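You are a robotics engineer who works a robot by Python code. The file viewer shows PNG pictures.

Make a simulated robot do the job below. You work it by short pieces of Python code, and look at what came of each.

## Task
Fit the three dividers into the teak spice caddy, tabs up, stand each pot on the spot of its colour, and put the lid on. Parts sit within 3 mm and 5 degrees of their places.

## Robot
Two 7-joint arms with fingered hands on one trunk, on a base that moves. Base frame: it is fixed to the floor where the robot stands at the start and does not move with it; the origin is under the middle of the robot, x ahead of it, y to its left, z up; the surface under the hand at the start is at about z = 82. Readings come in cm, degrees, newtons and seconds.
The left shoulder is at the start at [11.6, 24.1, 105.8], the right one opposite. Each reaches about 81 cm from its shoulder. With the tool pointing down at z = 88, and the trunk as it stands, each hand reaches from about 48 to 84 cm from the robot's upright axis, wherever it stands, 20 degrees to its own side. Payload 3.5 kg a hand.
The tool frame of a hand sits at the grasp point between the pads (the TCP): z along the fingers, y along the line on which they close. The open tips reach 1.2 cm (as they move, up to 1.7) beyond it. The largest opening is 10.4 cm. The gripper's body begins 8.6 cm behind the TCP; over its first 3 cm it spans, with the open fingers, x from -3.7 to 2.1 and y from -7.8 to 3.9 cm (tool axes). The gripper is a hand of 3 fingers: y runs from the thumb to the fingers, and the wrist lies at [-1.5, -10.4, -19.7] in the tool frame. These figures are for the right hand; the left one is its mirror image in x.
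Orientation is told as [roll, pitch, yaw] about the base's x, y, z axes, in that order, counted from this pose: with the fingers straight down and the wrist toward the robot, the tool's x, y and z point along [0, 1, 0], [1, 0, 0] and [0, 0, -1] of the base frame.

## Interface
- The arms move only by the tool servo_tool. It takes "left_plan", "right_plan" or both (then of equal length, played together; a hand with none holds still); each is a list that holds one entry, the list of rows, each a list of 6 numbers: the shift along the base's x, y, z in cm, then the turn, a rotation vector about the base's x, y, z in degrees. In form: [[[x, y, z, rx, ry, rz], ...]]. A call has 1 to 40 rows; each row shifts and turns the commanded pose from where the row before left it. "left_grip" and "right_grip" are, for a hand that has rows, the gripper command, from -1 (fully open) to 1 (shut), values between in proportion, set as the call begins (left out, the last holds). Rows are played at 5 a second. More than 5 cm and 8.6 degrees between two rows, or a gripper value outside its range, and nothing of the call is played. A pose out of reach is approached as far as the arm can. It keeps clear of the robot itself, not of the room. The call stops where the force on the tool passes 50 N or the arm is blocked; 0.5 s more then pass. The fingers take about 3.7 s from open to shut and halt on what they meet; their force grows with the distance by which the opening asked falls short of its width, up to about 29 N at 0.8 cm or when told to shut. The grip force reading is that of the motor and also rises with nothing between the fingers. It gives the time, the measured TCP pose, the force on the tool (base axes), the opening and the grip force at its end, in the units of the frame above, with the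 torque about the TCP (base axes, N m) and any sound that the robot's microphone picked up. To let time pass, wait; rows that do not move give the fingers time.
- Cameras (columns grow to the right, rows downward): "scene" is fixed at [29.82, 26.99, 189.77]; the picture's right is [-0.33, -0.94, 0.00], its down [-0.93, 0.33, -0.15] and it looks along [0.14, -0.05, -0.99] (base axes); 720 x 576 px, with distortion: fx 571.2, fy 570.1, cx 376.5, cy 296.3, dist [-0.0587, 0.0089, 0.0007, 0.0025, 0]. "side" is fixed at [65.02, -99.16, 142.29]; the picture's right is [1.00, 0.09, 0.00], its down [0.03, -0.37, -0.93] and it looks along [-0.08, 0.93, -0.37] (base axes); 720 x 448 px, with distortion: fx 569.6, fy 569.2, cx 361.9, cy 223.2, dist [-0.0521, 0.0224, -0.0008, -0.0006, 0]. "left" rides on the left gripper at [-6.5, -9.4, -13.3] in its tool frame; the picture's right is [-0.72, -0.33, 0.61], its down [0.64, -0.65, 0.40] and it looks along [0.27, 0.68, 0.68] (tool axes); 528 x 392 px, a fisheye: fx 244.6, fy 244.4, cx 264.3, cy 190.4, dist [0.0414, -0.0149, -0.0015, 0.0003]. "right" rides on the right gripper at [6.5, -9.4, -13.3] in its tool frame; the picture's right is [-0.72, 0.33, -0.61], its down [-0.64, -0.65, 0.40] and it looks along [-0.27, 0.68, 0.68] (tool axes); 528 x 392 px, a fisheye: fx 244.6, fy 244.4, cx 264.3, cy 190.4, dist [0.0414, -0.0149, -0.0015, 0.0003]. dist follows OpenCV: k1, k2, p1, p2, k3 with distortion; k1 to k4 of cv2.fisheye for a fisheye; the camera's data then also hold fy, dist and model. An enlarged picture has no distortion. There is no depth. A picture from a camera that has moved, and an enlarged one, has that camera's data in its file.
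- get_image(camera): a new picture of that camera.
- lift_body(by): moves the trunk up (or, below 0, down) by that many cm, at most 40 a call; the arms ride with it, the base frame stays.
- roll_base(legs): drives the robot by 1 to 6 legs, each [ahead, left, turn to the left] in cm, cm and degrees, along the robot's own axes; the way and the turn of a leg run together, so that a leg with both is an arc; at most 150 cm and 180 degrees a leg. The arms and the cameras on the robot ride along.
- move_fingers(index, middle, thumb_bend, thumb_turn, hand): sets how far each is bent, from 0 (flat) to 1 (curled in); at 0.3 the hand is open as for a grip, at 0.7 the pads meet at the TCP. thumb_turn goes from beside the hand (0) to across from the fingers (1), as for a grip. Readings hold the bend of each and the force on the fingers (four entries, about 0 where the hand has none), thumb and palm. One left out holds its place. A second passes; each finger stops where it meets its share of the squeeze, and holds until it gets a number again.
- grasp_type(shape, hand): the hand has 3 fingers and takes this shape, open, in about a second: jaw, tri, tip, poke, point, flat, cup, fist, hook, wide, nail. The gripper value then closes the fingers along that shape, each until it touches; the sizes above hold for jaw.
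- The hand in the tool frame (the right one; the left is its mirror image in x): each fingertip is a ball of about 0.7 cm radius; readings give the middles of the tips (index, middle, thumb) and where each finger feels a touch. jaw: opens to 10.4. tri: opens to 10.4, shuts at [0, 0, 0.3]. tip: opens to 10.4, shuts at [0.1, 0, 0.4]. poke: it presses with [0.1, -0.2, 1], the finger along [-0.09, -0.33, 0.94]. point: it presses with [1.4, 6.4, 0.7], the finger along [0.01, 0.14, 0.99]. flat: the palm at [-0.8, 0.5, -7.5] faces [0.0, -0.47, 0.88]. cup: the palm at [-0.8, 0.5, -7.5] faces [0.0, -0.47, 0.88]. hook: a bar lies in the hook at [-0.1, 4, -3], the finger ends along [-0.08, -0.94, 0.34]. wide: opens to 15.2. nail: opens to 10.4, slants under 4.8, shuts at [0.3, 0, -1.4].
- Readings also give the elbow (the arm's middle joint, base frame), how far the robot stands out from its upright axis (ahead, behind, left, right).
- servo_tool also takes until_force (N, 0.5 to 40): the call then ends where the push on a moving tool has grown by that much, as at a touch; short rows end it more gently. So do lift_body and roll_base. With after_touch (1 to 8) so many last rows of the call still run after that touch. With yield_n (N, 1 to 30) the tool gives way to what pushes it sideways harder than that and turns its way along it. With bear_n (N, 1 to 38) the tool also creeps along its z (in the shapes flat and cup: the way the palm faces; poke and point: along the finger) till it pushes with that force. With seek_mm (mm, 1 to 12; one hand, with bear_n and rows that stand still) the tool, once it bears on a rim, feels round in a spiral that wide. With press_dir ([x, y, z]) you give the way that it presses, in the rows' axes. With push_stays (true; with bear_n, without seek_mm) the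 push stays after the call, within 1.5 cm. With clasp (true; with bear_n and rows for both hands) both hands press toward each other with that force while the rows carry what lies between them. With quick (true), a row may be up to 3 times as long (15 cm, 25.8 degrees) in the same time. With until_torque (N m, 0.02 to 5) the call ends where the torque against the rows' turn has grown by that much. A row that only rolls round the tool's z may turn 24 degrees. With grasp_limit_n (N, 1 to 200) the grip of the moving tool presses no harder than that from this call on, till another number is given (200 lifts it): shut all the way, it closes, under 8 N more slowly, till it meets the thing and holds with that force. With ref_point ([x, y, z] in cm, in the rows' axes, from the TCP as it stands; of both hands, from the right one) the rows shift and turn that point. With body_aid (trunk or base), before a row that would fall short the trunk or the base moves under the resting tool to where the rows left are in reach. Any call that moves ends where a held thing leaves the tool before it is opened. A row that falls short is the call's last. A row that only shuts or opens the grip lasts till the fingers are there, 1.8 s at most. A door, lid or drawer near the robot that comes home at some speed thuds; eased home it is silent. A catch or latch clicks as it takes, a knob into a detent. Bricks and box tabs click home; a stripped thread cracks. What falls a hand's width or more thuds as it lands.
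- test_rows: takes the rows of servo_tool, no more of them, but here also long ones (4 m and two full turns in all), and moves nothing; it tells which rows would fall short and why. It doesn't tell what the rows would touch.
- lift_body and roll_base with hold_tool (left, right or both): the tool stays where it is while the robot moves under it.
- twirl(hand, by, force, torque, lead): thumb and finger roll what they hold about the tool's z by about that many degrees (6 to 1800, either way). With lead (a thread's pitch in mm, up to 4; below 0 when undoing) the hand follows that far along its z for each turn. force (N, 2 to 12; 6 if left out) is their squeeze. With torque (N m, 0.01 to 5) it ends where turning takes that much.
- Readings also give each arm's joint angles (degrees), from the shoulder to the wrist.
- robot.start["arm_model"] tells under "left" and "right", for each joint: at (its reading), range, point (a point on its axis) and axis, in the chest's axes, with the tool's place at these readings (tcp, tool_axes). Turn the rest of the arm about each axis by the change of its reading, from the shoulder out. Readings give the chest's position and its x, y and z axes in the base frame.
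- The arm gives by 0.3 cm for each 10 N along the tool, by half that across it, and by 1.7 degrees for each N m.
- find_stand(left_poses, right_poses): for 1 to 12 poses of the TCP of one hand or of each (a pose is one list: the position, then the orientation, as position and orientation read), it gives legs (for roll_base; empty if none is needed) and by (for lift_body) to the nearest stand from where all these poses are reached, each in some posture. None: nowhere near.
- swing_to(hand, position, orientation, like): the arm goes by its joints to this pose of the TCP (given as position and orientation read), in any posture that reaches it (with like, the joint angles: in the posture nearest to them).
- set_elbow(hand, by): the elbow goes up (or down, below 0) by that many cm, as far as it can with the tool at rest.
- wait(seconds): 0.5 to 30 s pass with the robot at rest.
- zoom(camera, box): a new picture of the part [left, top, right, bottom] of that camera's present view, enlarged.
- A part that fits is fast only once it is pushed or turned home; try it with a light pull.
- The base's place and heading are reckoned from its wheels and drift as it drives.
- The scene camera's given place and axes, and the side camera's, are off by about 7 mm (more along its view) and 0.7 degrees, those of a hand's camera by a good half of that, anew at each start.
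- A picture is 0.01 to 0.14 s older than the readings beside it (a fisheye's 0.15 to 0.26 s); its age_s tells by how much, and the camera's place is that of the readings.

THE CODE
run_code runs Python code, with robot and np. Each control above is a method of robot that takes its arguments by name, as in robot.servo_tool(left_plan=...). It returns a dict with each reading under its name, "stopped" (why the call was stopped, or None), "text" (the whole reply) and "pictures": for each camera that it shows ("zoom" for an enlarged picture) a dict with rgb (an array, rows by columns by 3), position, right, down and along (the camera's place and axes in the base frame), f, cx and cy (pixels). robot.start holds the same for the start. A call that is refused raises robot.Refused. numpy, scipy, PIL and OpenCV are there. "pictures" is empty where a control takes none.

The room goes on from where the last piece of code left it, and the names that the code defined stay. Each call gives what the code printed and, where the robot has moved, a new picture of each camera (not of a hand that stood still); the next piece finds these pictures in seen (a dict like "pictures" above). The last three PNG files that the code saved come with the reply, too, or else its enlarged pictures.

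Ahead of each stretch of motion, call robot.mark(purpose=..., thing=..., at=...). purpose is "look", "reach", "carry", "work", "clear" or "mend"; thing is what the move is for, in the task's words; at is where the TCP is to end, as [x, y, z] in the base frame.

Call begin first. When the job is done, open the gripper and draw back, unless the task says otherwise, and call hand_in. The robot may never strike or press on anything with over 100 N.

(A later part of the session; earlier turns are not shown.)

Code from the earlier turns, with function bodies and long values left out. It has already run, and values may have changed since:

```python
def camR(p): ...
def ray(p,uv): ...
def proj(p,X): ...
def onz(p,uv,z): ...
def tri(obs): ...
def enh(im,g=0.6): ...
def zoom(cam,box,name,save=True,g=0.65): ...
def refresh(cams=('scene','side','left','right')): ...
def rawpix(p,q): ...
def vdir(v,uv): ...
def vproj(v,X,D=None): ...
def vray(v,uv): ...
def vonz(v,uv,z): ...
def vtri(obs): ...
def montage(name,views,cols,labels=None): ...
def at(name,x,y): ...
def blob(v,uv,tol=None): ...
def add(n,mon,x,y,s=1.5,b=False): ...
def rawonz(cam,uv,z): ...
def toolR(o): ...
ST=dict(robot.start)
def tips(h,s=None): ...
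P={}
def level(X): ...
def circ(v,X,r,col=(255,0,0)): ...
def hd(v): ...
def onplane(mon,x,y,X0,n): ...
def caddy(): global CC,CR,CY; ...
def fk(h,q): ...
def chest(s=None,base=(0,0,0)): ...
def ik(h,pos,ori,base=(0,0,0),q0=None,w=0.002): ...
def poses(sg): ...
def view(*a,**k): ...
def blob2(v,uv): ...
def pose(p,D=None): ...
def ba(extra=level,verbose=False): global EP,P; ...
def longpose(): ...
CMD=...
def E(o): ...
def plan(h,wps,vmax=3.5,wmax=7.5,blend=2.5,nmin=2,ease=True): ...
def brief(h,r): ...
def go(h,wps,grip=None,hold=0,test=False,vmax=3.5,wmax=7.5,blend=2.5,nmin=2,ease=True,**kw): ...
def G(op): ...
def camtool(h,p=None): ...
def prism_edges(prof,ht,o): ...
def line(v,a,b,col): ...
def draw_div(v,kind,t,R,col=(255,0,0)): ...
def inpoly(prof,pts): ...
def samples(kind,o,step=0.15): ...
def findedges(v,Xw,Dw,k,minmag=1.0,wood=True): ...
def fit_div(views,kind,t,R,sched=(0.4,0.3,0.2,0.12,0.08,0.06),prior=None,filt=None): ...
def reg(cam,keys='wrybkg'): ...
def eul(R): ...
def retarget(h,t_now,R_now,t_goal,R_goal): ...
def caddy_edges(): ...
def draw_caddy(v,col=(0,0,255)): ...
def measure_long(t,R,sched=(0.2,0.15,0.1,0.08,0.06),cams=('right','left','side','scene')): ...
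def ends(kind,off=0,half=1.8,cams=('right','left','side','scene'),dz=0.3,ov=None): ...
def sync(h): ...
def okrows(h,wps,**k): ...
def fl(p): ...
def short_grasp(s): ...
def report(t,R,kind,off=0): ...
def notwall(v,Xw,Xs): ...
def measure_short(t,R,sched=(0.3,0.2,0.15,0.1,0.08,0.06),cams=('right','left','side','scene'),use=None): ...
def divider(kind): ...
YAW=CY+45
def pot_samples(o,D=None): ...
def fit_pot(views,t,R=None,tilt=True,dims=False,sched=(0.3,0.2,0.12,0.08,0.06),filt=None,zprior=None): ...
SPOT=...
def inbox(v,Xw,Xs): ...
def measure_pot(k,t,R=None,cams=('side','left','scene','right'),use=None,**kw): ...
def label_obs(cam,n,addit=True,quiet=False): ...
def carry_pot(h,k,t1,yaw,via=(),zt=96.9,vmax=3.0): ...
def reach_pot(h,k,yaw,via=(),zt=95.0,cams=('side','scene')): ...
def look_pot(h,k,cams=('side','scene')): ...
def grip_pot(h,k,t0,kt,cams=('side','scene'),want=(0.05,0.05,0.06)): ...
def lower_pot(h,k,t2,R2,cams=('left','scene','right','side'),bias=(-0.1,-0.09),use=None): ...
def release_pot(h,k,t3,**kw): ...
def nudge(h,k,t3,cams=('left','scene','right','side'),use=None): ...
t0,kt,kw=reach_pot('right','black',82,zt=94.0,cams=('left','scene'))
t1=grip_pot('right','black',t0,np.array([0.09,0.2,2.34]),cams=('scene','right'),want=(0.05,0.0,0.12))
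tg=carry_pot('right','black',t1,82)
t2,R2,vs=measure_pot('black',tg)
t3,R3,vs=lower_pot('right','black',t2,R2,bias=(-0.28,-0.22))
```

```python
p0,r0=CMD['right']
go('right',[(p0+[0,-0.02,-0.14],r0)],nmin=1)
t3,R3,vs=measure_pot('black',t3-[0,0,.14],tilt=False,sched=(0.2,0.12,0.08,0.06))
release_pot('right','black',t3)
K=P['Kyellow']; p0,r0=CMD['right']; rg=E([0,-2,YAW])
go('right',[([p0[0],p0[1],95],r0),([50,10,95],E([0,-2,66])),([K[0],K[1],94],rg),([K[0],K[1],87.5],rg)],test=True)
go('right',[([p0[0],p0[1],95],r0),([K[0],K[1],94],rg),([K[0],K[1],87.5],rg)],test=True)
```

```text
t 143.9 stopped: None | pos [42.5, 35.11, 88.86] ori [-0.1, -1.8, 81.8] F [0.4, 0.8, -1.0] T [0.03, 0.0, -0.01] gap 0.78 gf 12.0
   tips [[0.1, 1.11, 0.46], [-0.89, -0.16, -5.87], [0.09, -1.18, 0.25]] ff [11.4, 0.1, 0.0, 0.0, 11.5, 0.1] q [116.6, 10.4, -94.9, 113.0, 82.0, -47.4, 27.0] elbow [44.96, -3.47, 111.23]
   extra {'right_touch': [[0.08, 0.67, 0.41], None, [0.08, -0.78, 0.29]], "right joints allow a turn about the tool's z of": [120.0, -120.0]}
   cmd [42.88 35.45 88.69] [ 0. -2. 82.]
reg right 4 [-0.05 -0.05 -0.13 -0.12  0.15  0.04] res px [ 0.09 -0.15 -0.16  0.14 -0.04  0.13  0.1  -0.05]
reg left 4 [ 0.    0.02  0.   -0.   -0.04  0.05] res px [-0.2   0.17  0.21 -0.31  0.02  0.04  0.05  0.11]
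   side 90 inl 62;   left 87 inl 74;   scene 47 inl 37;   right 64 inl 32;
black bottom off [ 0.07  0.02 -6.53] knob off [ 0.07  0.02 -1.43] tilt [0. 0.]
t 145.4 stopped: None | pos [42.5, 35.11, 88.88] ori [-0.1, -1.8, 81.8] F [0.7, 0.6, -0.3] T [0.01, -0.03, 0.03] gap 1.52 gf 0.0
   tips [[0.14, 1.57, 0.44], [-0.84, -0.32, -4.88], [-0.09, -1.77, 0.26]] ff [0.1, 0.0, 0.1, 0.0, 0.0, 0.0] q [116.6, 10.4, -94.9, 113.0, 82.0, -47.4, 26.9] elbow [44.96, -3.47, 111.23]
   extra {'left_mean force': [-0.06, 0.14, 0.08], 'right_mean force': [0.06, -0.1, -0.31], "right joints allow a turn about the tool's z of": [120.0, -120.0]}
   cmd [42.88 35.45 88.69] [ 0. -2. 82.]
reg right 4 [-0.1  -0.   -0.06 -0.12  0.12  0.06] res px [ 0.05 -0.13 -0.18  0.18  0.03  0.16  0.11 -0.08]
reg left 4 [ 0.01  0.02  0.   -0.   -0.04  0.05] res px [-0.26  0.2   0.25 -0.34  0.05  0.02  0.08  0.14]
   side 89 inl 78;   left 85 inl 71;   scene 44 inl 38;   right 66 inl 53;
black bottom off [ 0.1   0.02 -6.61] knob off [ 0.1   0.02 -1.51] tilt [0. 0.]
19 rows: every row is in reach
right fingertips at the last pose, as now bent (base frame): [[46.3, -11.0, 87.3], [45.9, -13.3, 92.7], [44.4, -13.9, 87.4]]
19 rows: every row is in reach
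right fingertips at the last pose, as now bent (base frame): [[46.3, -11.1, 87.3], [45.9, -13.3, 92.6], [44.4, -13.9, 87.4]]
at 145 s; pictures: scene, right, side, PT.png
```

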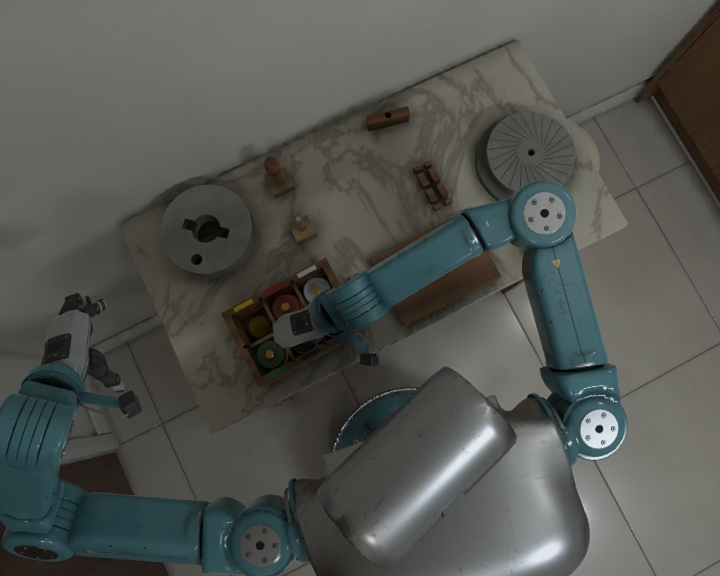

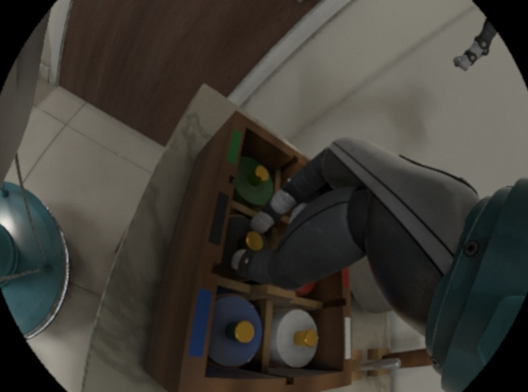

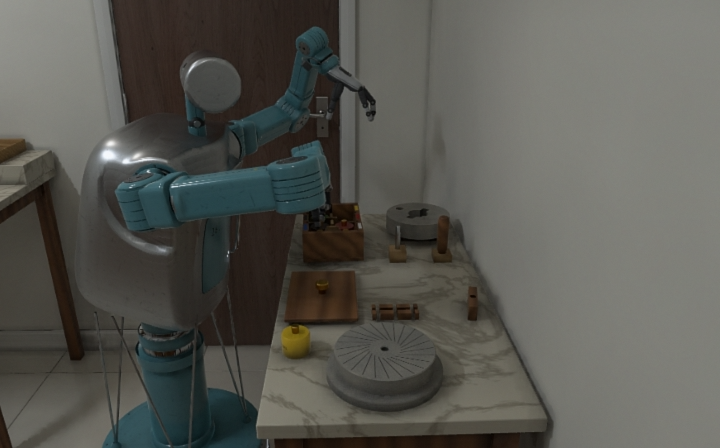

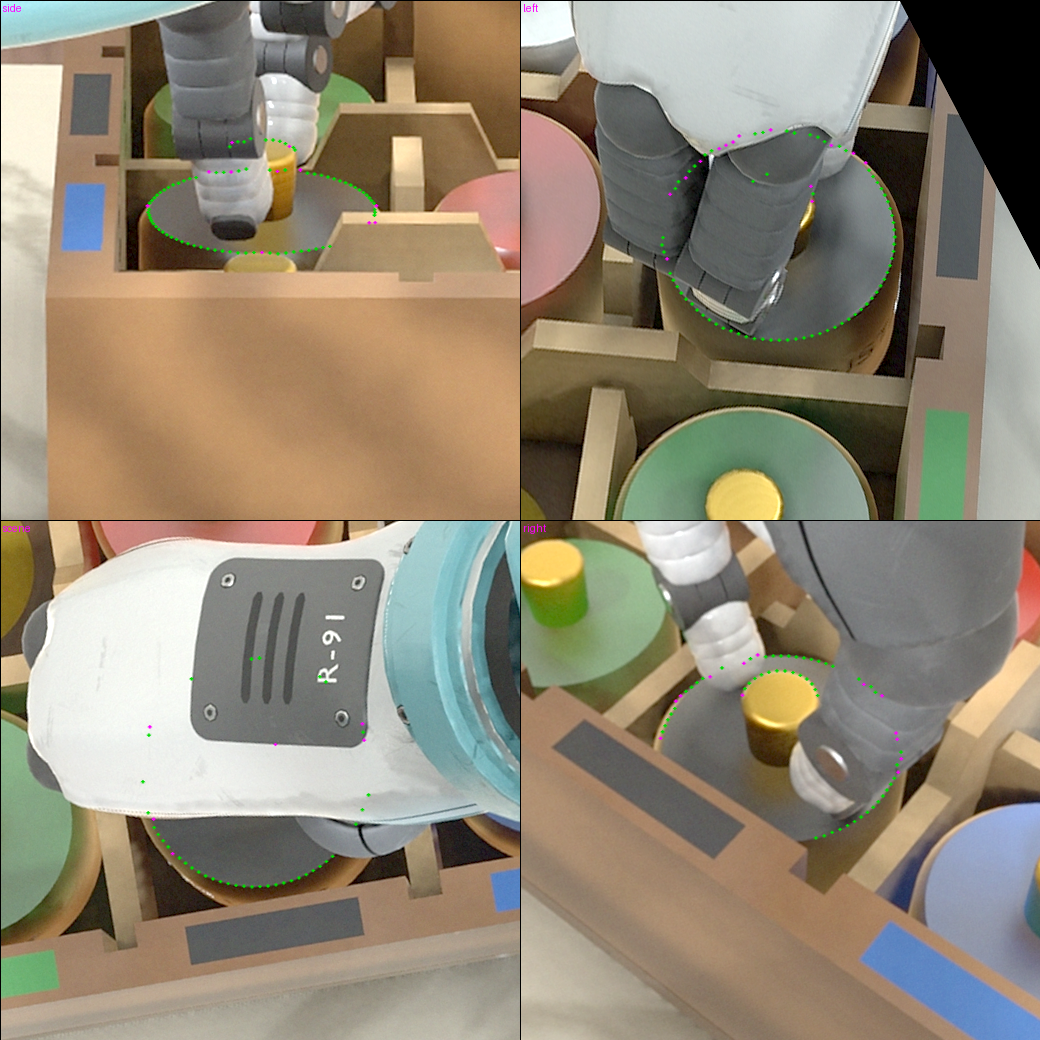

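```python
t0,kt,kw=reach_pot('right','yellow',YAW)
assert np.linalg.norm((kt-kw)[:2])<0.45
kk=np.r_[0.7*kt[:2]+0.3*kw[:2],kw[2]]
t1=grip_pot('right','yellow',t0,kk,want=(0.05,0.0,0.12))
tg=carry_pot('right','yellow',t1,YAW)
t2,R2,vs=measure_pot('yellow',tg)
```

```text
t 149.6 stopped: None | pos [45.25, -12.25, 89.76] ori [0.1, -1.9, 53.9] F [0.5, 0.0, -0.1] T [0.01, -0.03, -0.02] gap 1.54 gf 0.0
   tips [[0.1, 1.61, 0.43], [-0.84, -0.33, -4.82], [-0.09, -1.77, 0.26]] ff [0.1, 0.0, 0.0, 0.1, 0.0, 0.0] q [111.9, 98.4, -88.3, 123.2, 113.6, -63.3, -32.7] elbow [13.67, -31.07, 105.6]
   extra {"right joints allow a turn about the tool's z of": [50.0, -170.0]}
   cmd [ 45.76 -12.06  89.7 ] [ 0.  -2.  54.4]
   side 168 inl 149;   scene 159 inl 145;
fixed [ 45.64 -12.1   82.03] was [ 45.64 -12.09  82.04]
   right 159 inl 149;
knob top in tool: hand cam [-0.25  0.11  2.3 ] by readings [-0.23  0.29  2.18] hand-cam pot [ 45.74 -12.36  82.06]
t 150.8 stopped: None | pos [45.97, -12.31, 87.99] ori [0.1, -1.9, 53.9] F [0.1, 0.1, 0.5] T [0.01, 0.03, 0.0] gap 2.0 gf 0.1
   tips [[0.06, 2.09, 0.44], [-0.84, -0.33, -4.82], [0.03, -2.04, 0.43]] ff [0.0, 0.1, 0.1, 0.1, 0.1, 0.1] q [109.7, 97.7, -90.3, 122.5, 112.4, -59.9, -34.3] elbow [14.33, -31.43, 105.66]
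   extra {"right joints allow a turn about the tool's z of": [50.0, -170.0]}
   cmd [ 46.14 -12.04  87.64] [ 0.  -2.  54.4]
t 152.3 stopped: None | pos [45.98, -12.31, 88.0] ori [0.2, -2.0, 53.9] F [-0.7, -0.2, 0.2] T [0.01, -0.01, -0.01] gap 0.91 gf 11.9
   tips [[0.08, 1.13, 0.41], [-0.88, -0.27, -5.4], [-0.09, -1.28, 0.35]] ff [11.1, 0.0, 0.0, 0.1, 11.1, 0.0] q [109.7, 97.7, -90.3, 122.5, 112.4, -59.9, -34.3] elbow [14.33, -31.43, 105.66]
   extra {'left_mean force': [-0.07, -0.07, -0.21], 'right_mean force': [0.2, 0.0, 0.12], 'right_touch': [[0.12, 0.72, 0.55], None, [0.08, -0.77, 0.4]], "right joints allow a turn about the tool's z of": [50.0, -170.0]}
   cmd [ 46.14 -12.04  87.64] [ 0.  -2.  54.4]
   side 162 inl 133;   scene 153 inl 139;
gripped at [ 45.72 -11.87  82.03]
t 157.7 stopped: None | pos [47.85, 42.15, 96.28] ori [0.1, -1.9, 53.9] F [-0.3, 0.1, -0.8] T [0.04, 0.0, 0.02] gap 0.89 gf 11.4
   tips [[0.08, 1.13, 0.41], [-0.83, -0.15, -5.75], [-0.09, -1.28, 0.35]] ff [10.6, 0.0, 0.0, 0.0, 10.2, 0.0] q [126.3, -4.7, -90.6, 93.4, 80.6, -59.8, 52.4] elbow [43.5, 4.37, 116.19]
   extra {'left_mean force': [-0.11, 0.54, 0.03], 'right_mean force': [0.04, 0.32, -0.65], 'right_touch': [[0.2, 0.71, 0.5], None, [0.08, -0.69, 0.39]], "right joints allow a turn about the tool's z of": [60.0, -90.0]}
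   cmd [48.19 42.34 95.95] [ 0.  -2.  54.4]
reg right 4 [-0.   -0.02  0.03 -0.09  0.09  0.1 ] res px [ 0.18 -0.06 -0.07  0.05 -0.09  0.09  0.04 -0.01]
reg left 1 [-0.01  0.02  0.01 -0.01 -0.02  0.03] res px [0.   0.01]
   side 152 inl 121;   left 164 inl 148;   scene 112 inl 88;   right 156 inl 141;
yellow bottom off [-0.05 -0.13  0.34] knob off [-0.02 -0.07  5.44] tilt [0.26 0.77]
at 158 s; pictures: scene, right, side, PG.png, PT.png
```

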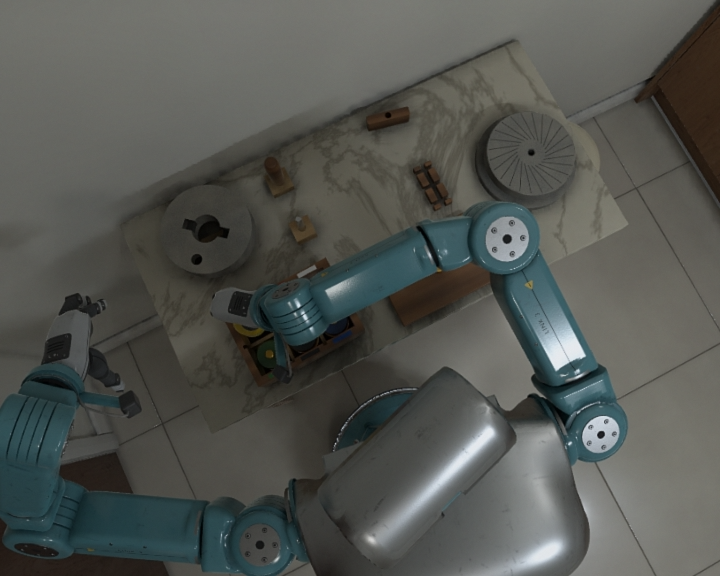

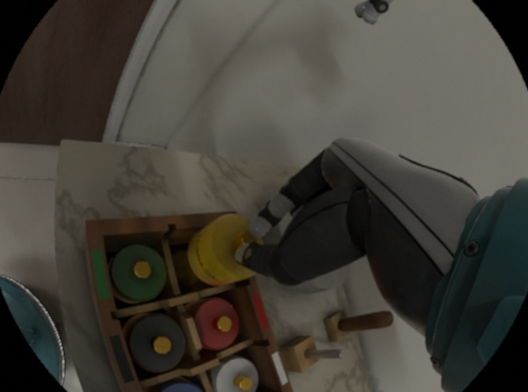

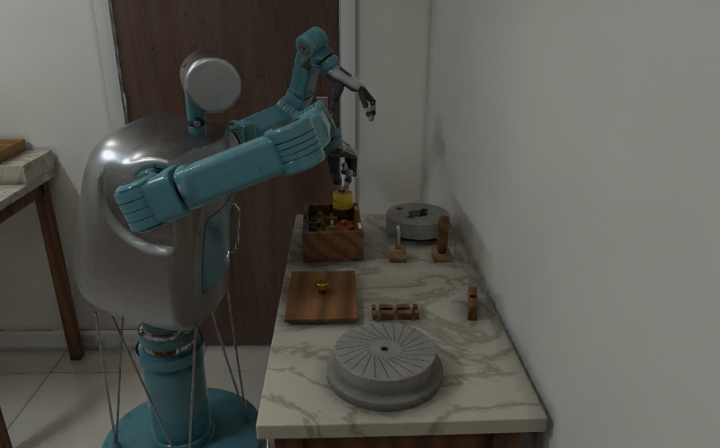

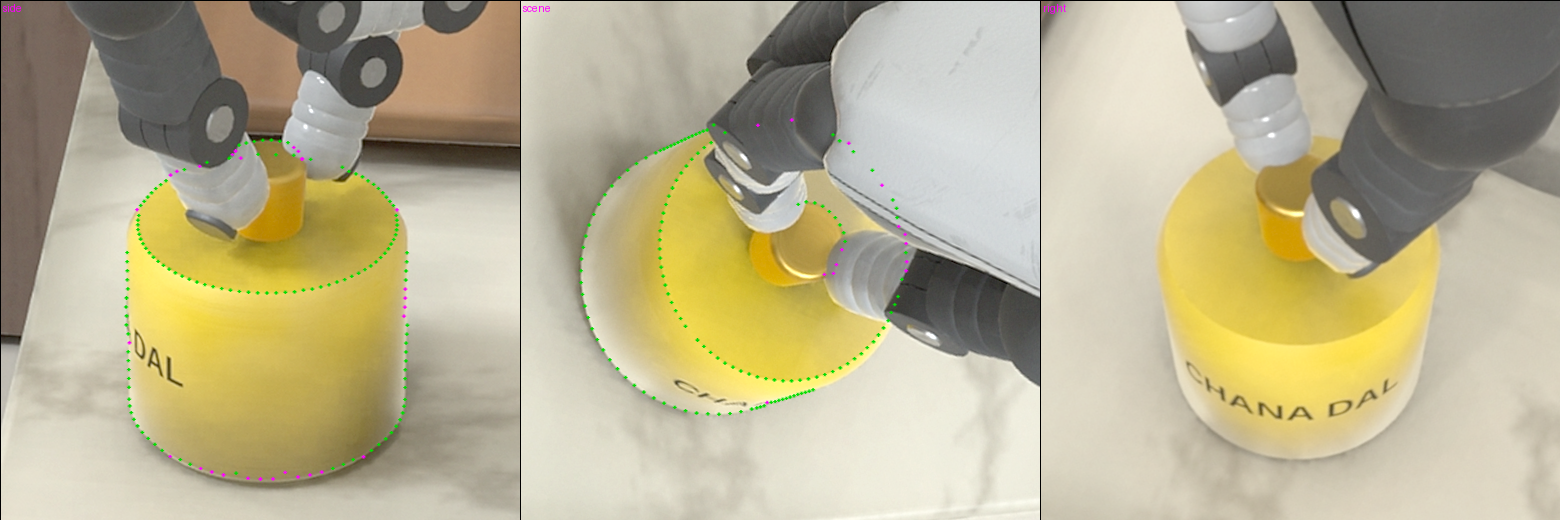

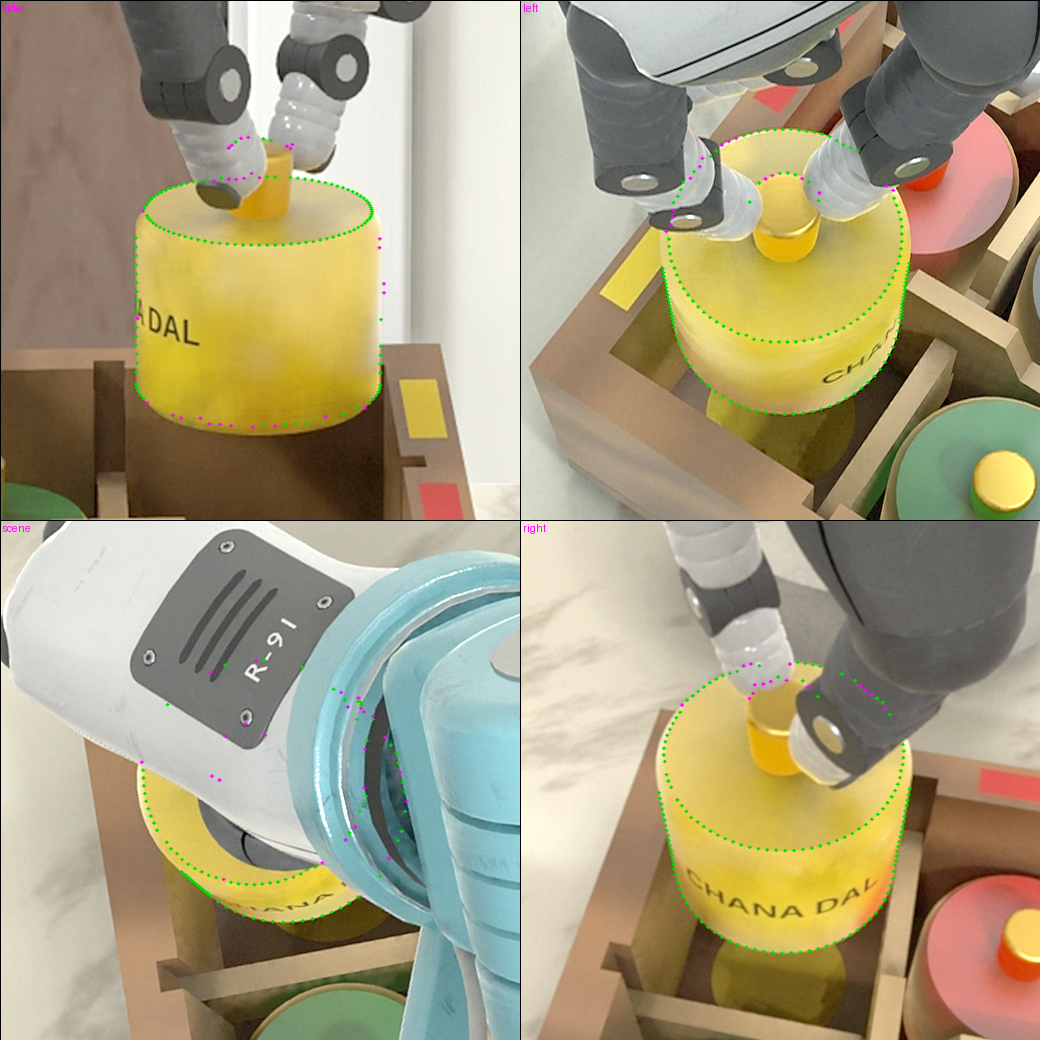

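```python
t3,R3,vs=lower_pot('right','yellow',t2+[0,0,0.04],R2,bias=(-0.27,-0.19))
release_pot('right','yellow',t3)
vs=[view('side',P['Klid']-[0,0,1.2],3.5,500),view('side',[48,-3,82.8],8.5,1000,aspect=.3)]
montage('O',vs[:1],1); montage('O2',vs[1:],1)
print(P['Klid'],[P['d'+k] for k in('FL','FR','NL','NR')])
```

```text
t 161.3 stopped: None | pos [48.0, 42.24, 89.4] ori [0.1, -2.1, 53.9] F [0.1, 0.4, -0.4] T [-0.02, -0.02, 0.01] gap 0.9 gf 11.5
   tips [[0.08, 1.13, 0.41], [-0.83, -0.15, -5.75], [0.15, -1.26, 0.36]] ff [10.3, 0.0, 0.1, 0.0, 10.5, 0.1] q [114.1, -5.1, -92.2, 96.1, 66.8, -61.1, 55.9] elbow [45.01, 4.55, 110.23]
   extra {'right_touch': [[0.22, 0.73, 0.53], None, [0.08, -0.68, 0.38]], "right joints allow a turn about the tool's z of": [60.0, -90.0]}
   cmd [48.17 42.46 88.94] [ 0.  -2.  54.4]
reg right 4 [ 0.02  0.08 -0.14 -0.1   0.01 -0.  ] res px [-0.02 -0.03  0.05  0.02  0.08 -0.03  0.01 -0.05]
reg left 1 [-0.02  0.03  0.01 -0.02 -0.03  0.03] res px [0.   0.02]
   left 69 inl 58;   scene 60 inl 44;   right 90 inl 75;   side 84 inl 68;
yellow bottom off [ 0.05  0.01 -6.49] knob off [ 0.05  0.01 -1.39] tilt [0. 0.]
t 162.8 stopped: None | pos [47.96, 42.2, 89.38] ori [0.2, -1.9, 53.9] F [-0.4, -0.8, 0.4] T [-0.02, 0.04, 0.01] gap 1.64 gf 0.0
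   tips [[0.0, 1.56, 0.38], [-0.88, -0.41, -4.91], [-0.06, -1.65, 0.3]] ff [0.0, 0.0, 0.0, 0.0, 0.0, 0.1] q [114.1, -5.0, -92.2, 96.2, 66.7, -61.1, 55.9] elbow [45.19, 4.62, 110.32]
   extra {'left_mean force': [0.1, 0.01, 0.13], 'right_mean force': [0.06, -0.03, -0.26], "right joints allow a turn about the tool's z of": [60.0, -90.0]}
   cmd [48.17 42.46 88.94] [ 0.  -2.  54.4]
reg right 4 [-0.01  0.08 -0.11 -0.1  -0.06 -0.05] res px [ 0.58 -0.13 -1.07  0.17  0.16 -0.12  0.27 -0.02]
reg left 1 [-0.01  0.03  0.01 -0.02 -0.02  0.03] res px [0.   0.01]
   side 84 inl 71;   left 84 inl 67;   scene 58 inl 39;   right 92 inl 82;
yellow bottom off [-0.03 -0.03 -6.62] knob off [-0.03 -0.03 -1.52] tilt [0. 0.]
[47.38  7.75 86.06] [array([53.15, 18.96, 83.43]), array([55.92, -1.62, 83.35]), array([38.87, 17.07, 83.45]), array([41.61, -3.52, 83.32])]
at 163 s; pictures: scene, right, side, PT.png, O.png, O2.png
```

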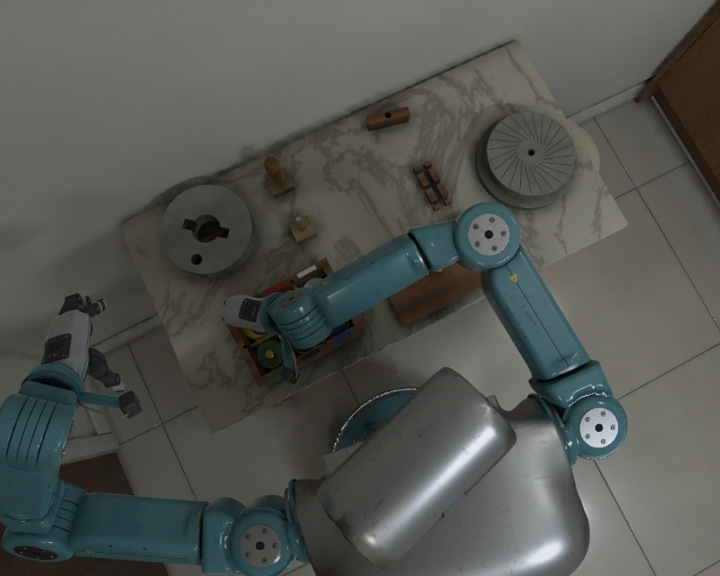

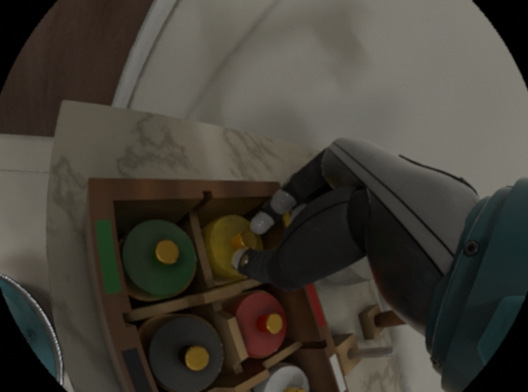

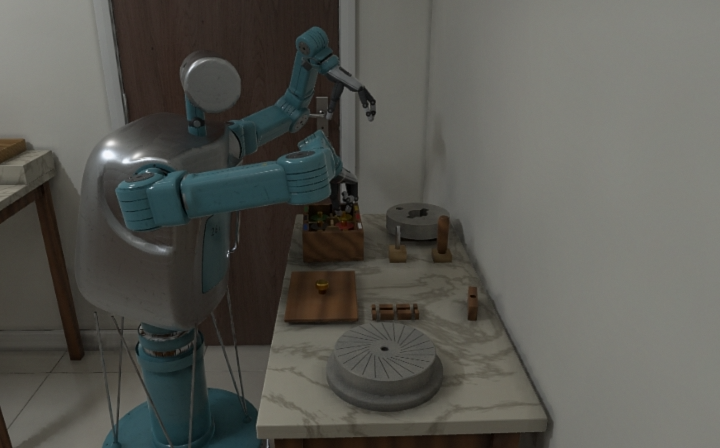

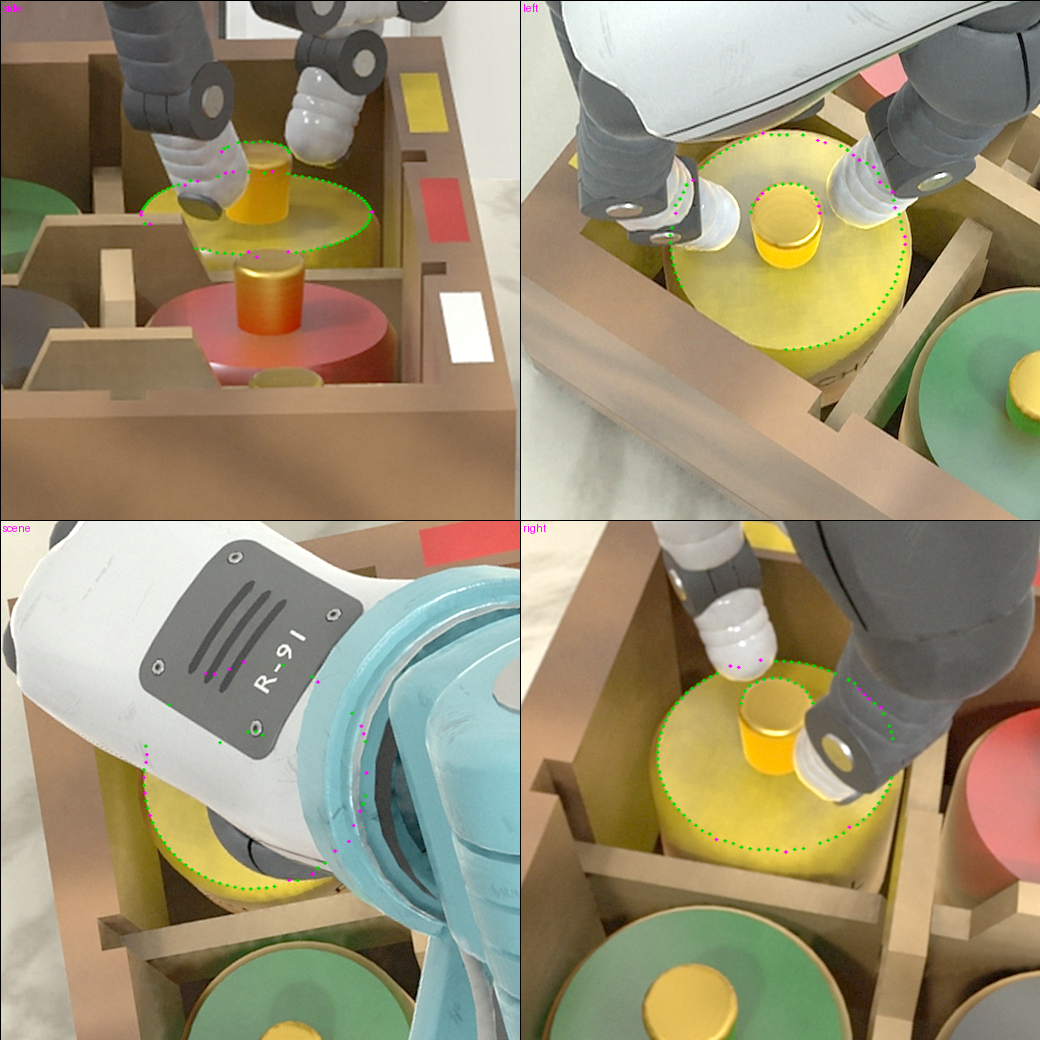

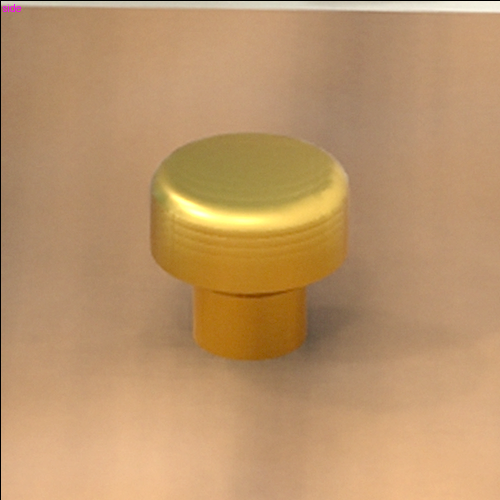

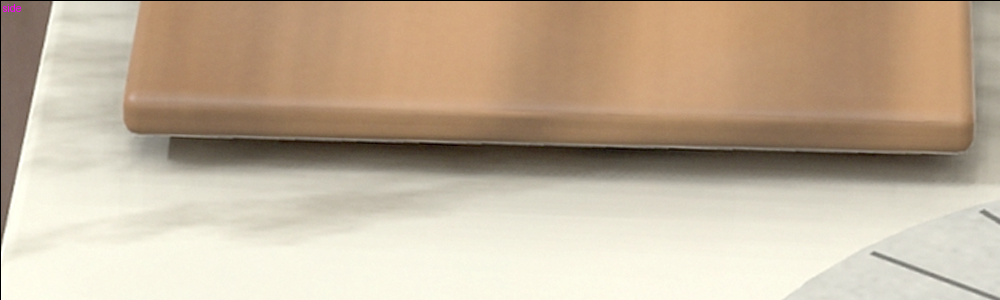

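```python
K=P['Klid']; p0,r0=CMD['right']; LY=68; rg=E([0,-2,LY]); Rt=toolR([0,0,LY]); gp=np.r_[K[:2],85.7]+0.15*Rt[:,0]+[0.2,0.12,0]
wps=[([p0[0],p0[1],95.0],r0),([gp[0],gp[1],93.0],rg)]
okrows('right',wps+[(gp,rg)])
robot.mark(purpose='reach',thing='lid',at=fl(gp))
r=go('right',wps,blend=2.5)
r=robot.grasp_type(shape='jaw',hand='right'); ST.update(r); brief('right',r)
r=go('right',[([gp[0],gp[1],88.0],rg)],grip=G(4.2),vmax=0.7,hold=1)
refresh(); reg('left')
vs=[view('scene',CC-[0,0,1.5],12,1100,aspect=.8),view('left',CC-[0,0,1.5],12,1100,aspect=.8,up=list(CR[:,0])),view('side',CC-[0,0,1.5],10,1100,aspect=.8)]
for k in SPOT:
    t,R=fit_pot(vs[:2],SPOT[k]-[0,0,6.6],tilt=False,sched=(0.15,0.1,0.06),filt=inbox); print(k,(t-SPOT[k])@CR)
def tops(v,Xw,Xs): return (Xs[:,2]>3.9)&inbox(v,Xw,Xs)
for kind,off,yw in(('long',0,-90),('short',3.165,180),('short',-3.165,180)):
    t,R=fit_div(vs,kind,CC+CR@[0,off,-6.6],E(CY+yw).as_matrix(),(0.12,0.08,0.06),filt=tops); print(kind,off,'top mid',(t+4*R[:,2]-CC)@CR-[0,off,0],(eul(R)-[0,0,CY+yw]+180)%360-180)
draw_caddy(vs[0]); montage('FIN',vs[:1],1)
T=np.array(ST['right_position'])
vs=[view('side',K,6,520),view('right',K,7,520),view('scene',K,7,520)]
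for v in vs:
    for t_ in tips('right'): circ(v,t_,0.7)
montage('H',vs,3); print('knob in tool by readings',(K-T)@toolR(ST['right_orientation']))
```

```text
t 166.1 stopped: None | pos [47.32, 7.72, 93.15] ori [-0.2, -2.0, 67.5] F [0.1, 0.0, -0.3] T [0.01, -0.01, -0.01] gap 1.61 gf 0.0
   tips [[0.0, 1.56, 0.38], [-0.91, -0.42, -4.78], [-0.06, -1.65, 0.3]] ff [0.1, 0.1, 0.0, 0.0, 0.0, 0.0] q [109.1, 64.5, -79.2, 129.7, 101.3, -60.8, -1.7] elbow [30.81, -26.63, 107.24]
   extra {"right joints allow a turn about the tool's z of": [50.0, -180.0]}
   cmd [47.44  7.92 93.  ] [-0. -2. 68.]
t 167.0 stopped: None | pos [47.32, 7.75, 93.15] ori [-0.1, -1.9, 67.5] F [-0.4, -0.3, 0.5] T [0.02, -0.01, -0.03] gap 9.62 gf 0.1
   tips [[0.58, 5.52, 0.42], [-1.1, 5.49, 0.39], [0.02, -5.77, 0.19]] ff [0.1, 0.0, 0.1, 0.1, 0.1, 0.0] q [109.2, 64.4, -79.2, 129.7, 101.2, -60.9, -1.6] elbow [30.58, -26.94, 107.58]
t 169.3 stopped: None | pos [47.25, 7.78, 88.26] ori [-0.1, -1.9, 67.5] F [-0.9, 0.5, 0.0] T [0.02, -0.01, 0.05] gap 4.22 gf 0.1
   tips [[0.61, 2.79, 0.34], [-1.14, 2.78, 0.37], [0.01, -2.88, 0.35]] ff [0.1, 0.0, 0.0, 0.0, 0.0, 0.0] q [102.3, 65.7, -82.5, 131.6, 93.4, -55.4, -2.2] elbow [30.4, -27.06, 105.29]
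   extra {"right joints allow a turn about the tool's z of": [30.0, -190.0]}
   cmd [47.44  7.92 88.  ] [-0. -2. 68.]
reg left 4 [-0.    0.03  0.01 -0.03 -0.02  0.03] res px [-0.01 -0.01 -0.05  0.06  0.06 -0.05  0.02  0.02]
   scene 104 inl 102;   left 103 inl 60;
white [ 0.01  0.01 -6.55]
   scene 104 inl 100;   left 96 inl 45;
red [-0.06  0.02 -6.52]
   scene 104 inl 99;   left 81 inl 50;
yellow [-0.04 -0.06 -6.47]
   scene 104 inl 101;   left 96 inl 59;
blue [ 0.07  0.02 -6.58]
   scene 104 inl 103;   left 85 inl 57;
black [ 0.1   0.03 -6.59]
   scene 104 inl 103;   left 63 inl 31;
green [ 0.08  0.04 -6.43]
   scene 245 med mm 0.08;   left 168 med mm 0.36;   side 115 med mm 0.20;
long 0 top mid [ 0.04  0.09 -2.58] [0.48 0.04 0.09]
   scene 176 med mm 0.06;   left 160 med mm 0.16;   side 109 med mm 0.08;
short 3.165 top mid [ 0.03  0.03 -2.58] [ 0.03  0.03 -0.01]
   scene 177 med mm 0.08;   left 144 med mm 0.13;   side 32 med mm 0.37;
short -3.165 top mid [ 0.04  0.09 -2.56] [0.26 0.18 0.01]
knob in tool by readings [-0.13 -0.05  2.2 ]
at 169 s; pictures: scene, right, side, FIN.png, H.png
```

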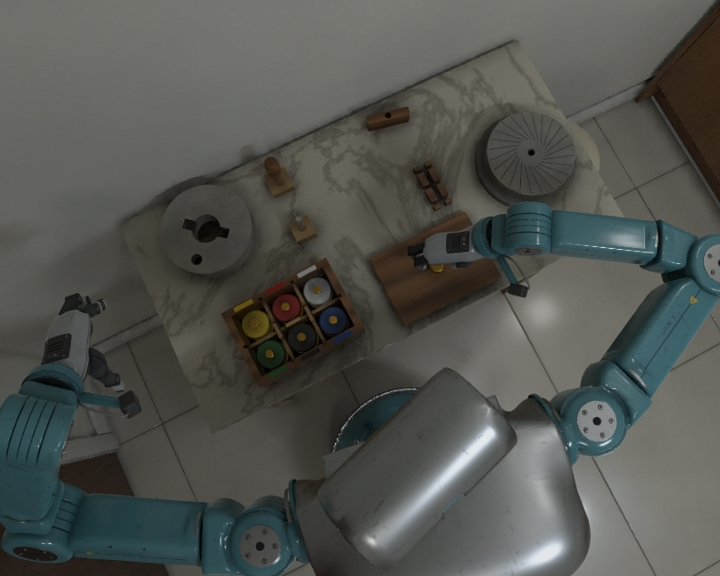

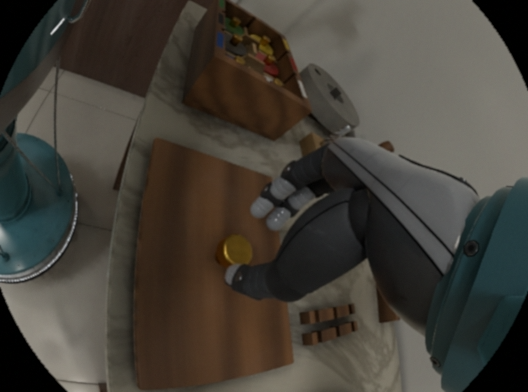

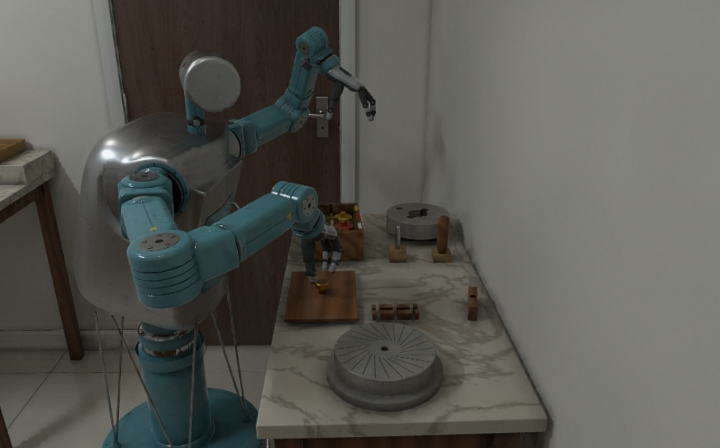

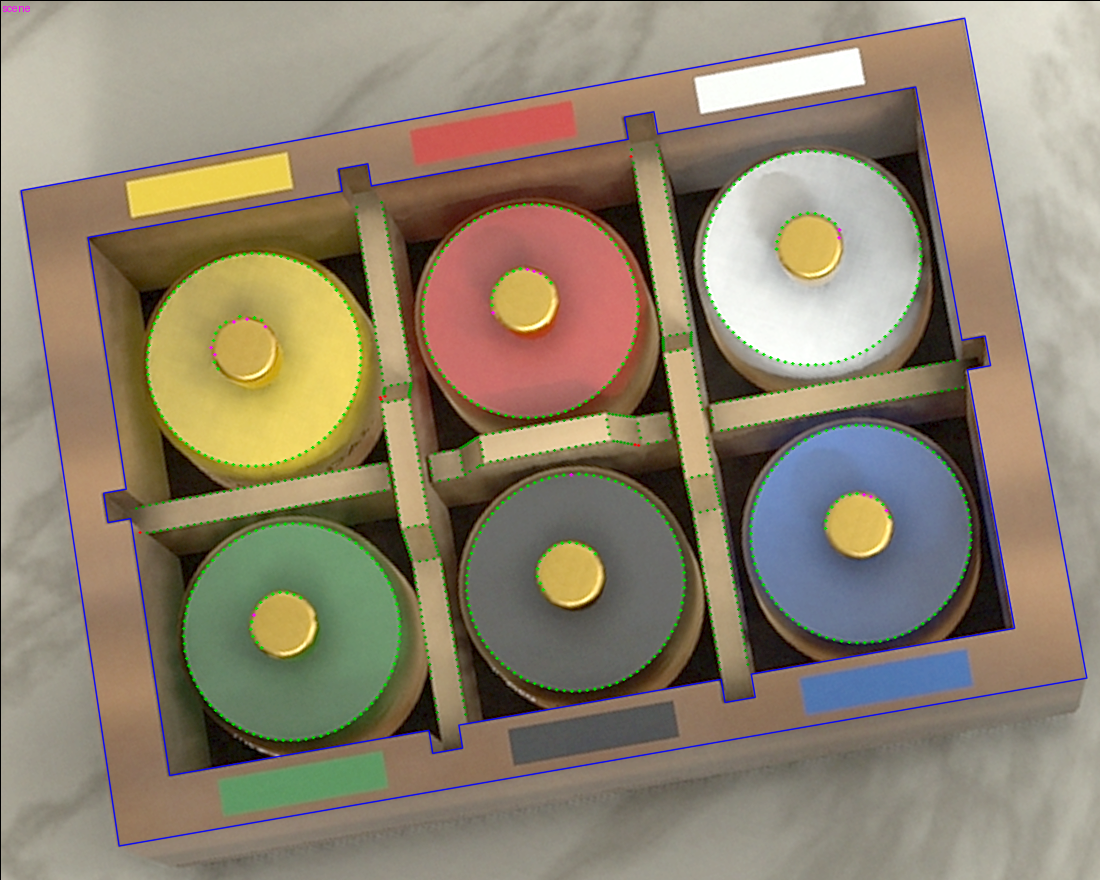

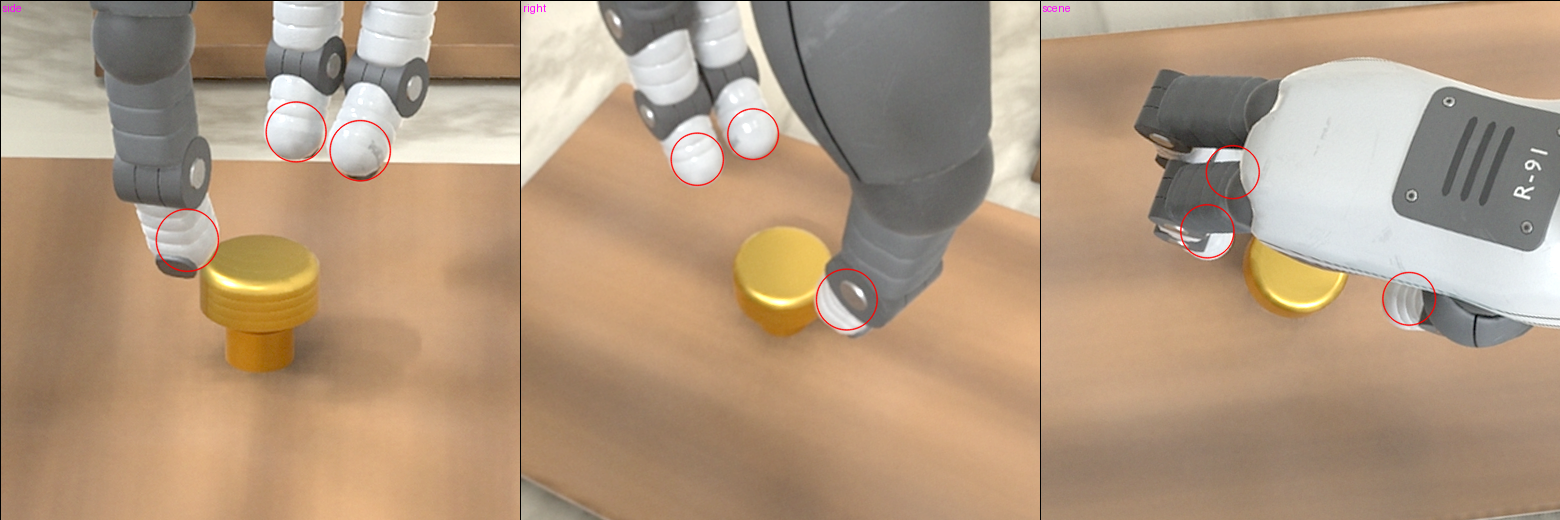

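```python
def lid_samples(o,dims=(7.27,10.455,0.8,0.15)):
    a,b,h,r=dims; hs=np.array([a-r,b-r,h/2-r]); c=np.array([0,0,h/2]); oo=o-c; X=[];D=[]
    for ax in range(3):
        i,j=[k for k in range(3) if k!=ax]
        for si in(1,-1):
            for sj in(1,-1):
                if (si*oo[i]>hs[i])==(sj*oo[j]>hs[j]): continue
                d=np.eye(3)[ax]; out=si*np.eye(3)[i]+sj*np.eye(3)[j]
                for s in np.linspace(-hs[ax],hs[ax],max(4,int(hs[ax]*2/0.25))):
                    p=d*s+si*hs[i]*np.eye(3)[i]+sj*hs[j]*np.eye(3)[j]; n=np.cross(d,oo-p); n/=np.linalg.norm(n); n*=np.sign(n@out)
                    X.append(c+p+r*n); D.append(d)
    return np.array(X),np.array(D),np.ones(len(X),bool)
_samples=samples; _fe=findedges
def samples(kind,o,step=0.15): return lid_samples(o) if kind=='lid' else _samples(kind,o,step)
def fit_lid(vs,t,R,sched=(0.3,0.2,0.12,0.08,0.06)):
    global findedges
    findedges=lambda v,X,D,k,**kw: _fe(v,X,D,k,minmag=1.0,wood=False)
    try: return fit_div(vs,'lid',t,R,sched)
    finally: findedges=_fe
p0,r0=CMD['right']
r=go('right',[(p0+[0,0,-2.48],r0)],vmax=1.0)
r=go('right',None,grip=1,hold=2,grasp_limit_n=24)
refresh(); tl=np.r_[P['Klid'][:2],82.63]; Rl=E(7.6).as_matrix()
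vs=[view('scene',tl,13,600,aspect=.85),view('side',tl,10,600,aspect=.85),view('right',tl,15,600,aspect=.85),view('right',P['Klid'],5,600,aspect=.85)]
t1,R1=fit_lid(vs[:2],tl,Rl); print(t1,eul(R1))
tt,RR_=fit_lid(vs[2:3],t1,R1); print(tt,eul(RR_))
montage('LID',vs,2)
```

```text
t 170.7 stopped: None | pos [47.09, 7.76, 85.68] ori [-0.1, -1.9, 67.5] F [-0.5, -0.5, -0.7] T [0.0, 0.03, 0.05] gap 4.22 gf 0.0
   tips [[0.61, 2.79, 0.34], [-1.14, 2.78, 0.37], [0.01, -2.88, 0.35]] ff [0.0, 0.1, 0.0, 0.0, 0.1, 0.0] q [101.9, 66.0, -87.1, 132.1, 89.8, -51.8, -2.2] elbow [30.34, -27.09, 104.84]
   extra {"right joints allow a turn about the tool's z of": [30.0, -190.0]}
   cmd [47.44  7.92 85.52] [-0. -2. 68.]
t 172.5 stopped: None | pos [47.11, 7.74, 85.63] ori [-0.1, -1.9, 67.4] F [-0.2, 0.9, 0.2] T [-0.02, -0.03, -0.04] gap 2.05 gf 17.2
   tips [[0.77, 1.54, 0.38], [-1.17, 1.73, 0.45], [-0.03, -1.86, 0.21]] ff [9.3, 5.7, 0.0, 0.1, 14.3, 0.0] q [101.8, 66.0, -87.1, 132.0, 89.7, -51.7, -2.2] elbow [30.34, -27.09, 104.84]
   extra {'left_mean force': [0.0, -0.22, 0.08], 'right_mean force': [0.01, 0.01, 0.06], 'right_touch': [[0.39, 1.21, 0.43], [-0.83, 1.25, 0.27], [-0.06, -1.42, 0.27]], "right joints allow a turn about the tool's z of": [30.0, -190.0]}
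   cmd [47.44  7.92 85.52] [-0. -2. 68.]
   scene 271 med mm 0.05;   side 273 med mm 0.28;
[47.39  7.75 82.68] [ 0.03 -0.04  7.77]
   right 245 med mm 0.07;
[47.41  7.64 82.67] [0.02 0.24 7.99]
at 173 s; pictures: scene, right, side, LID.png
```

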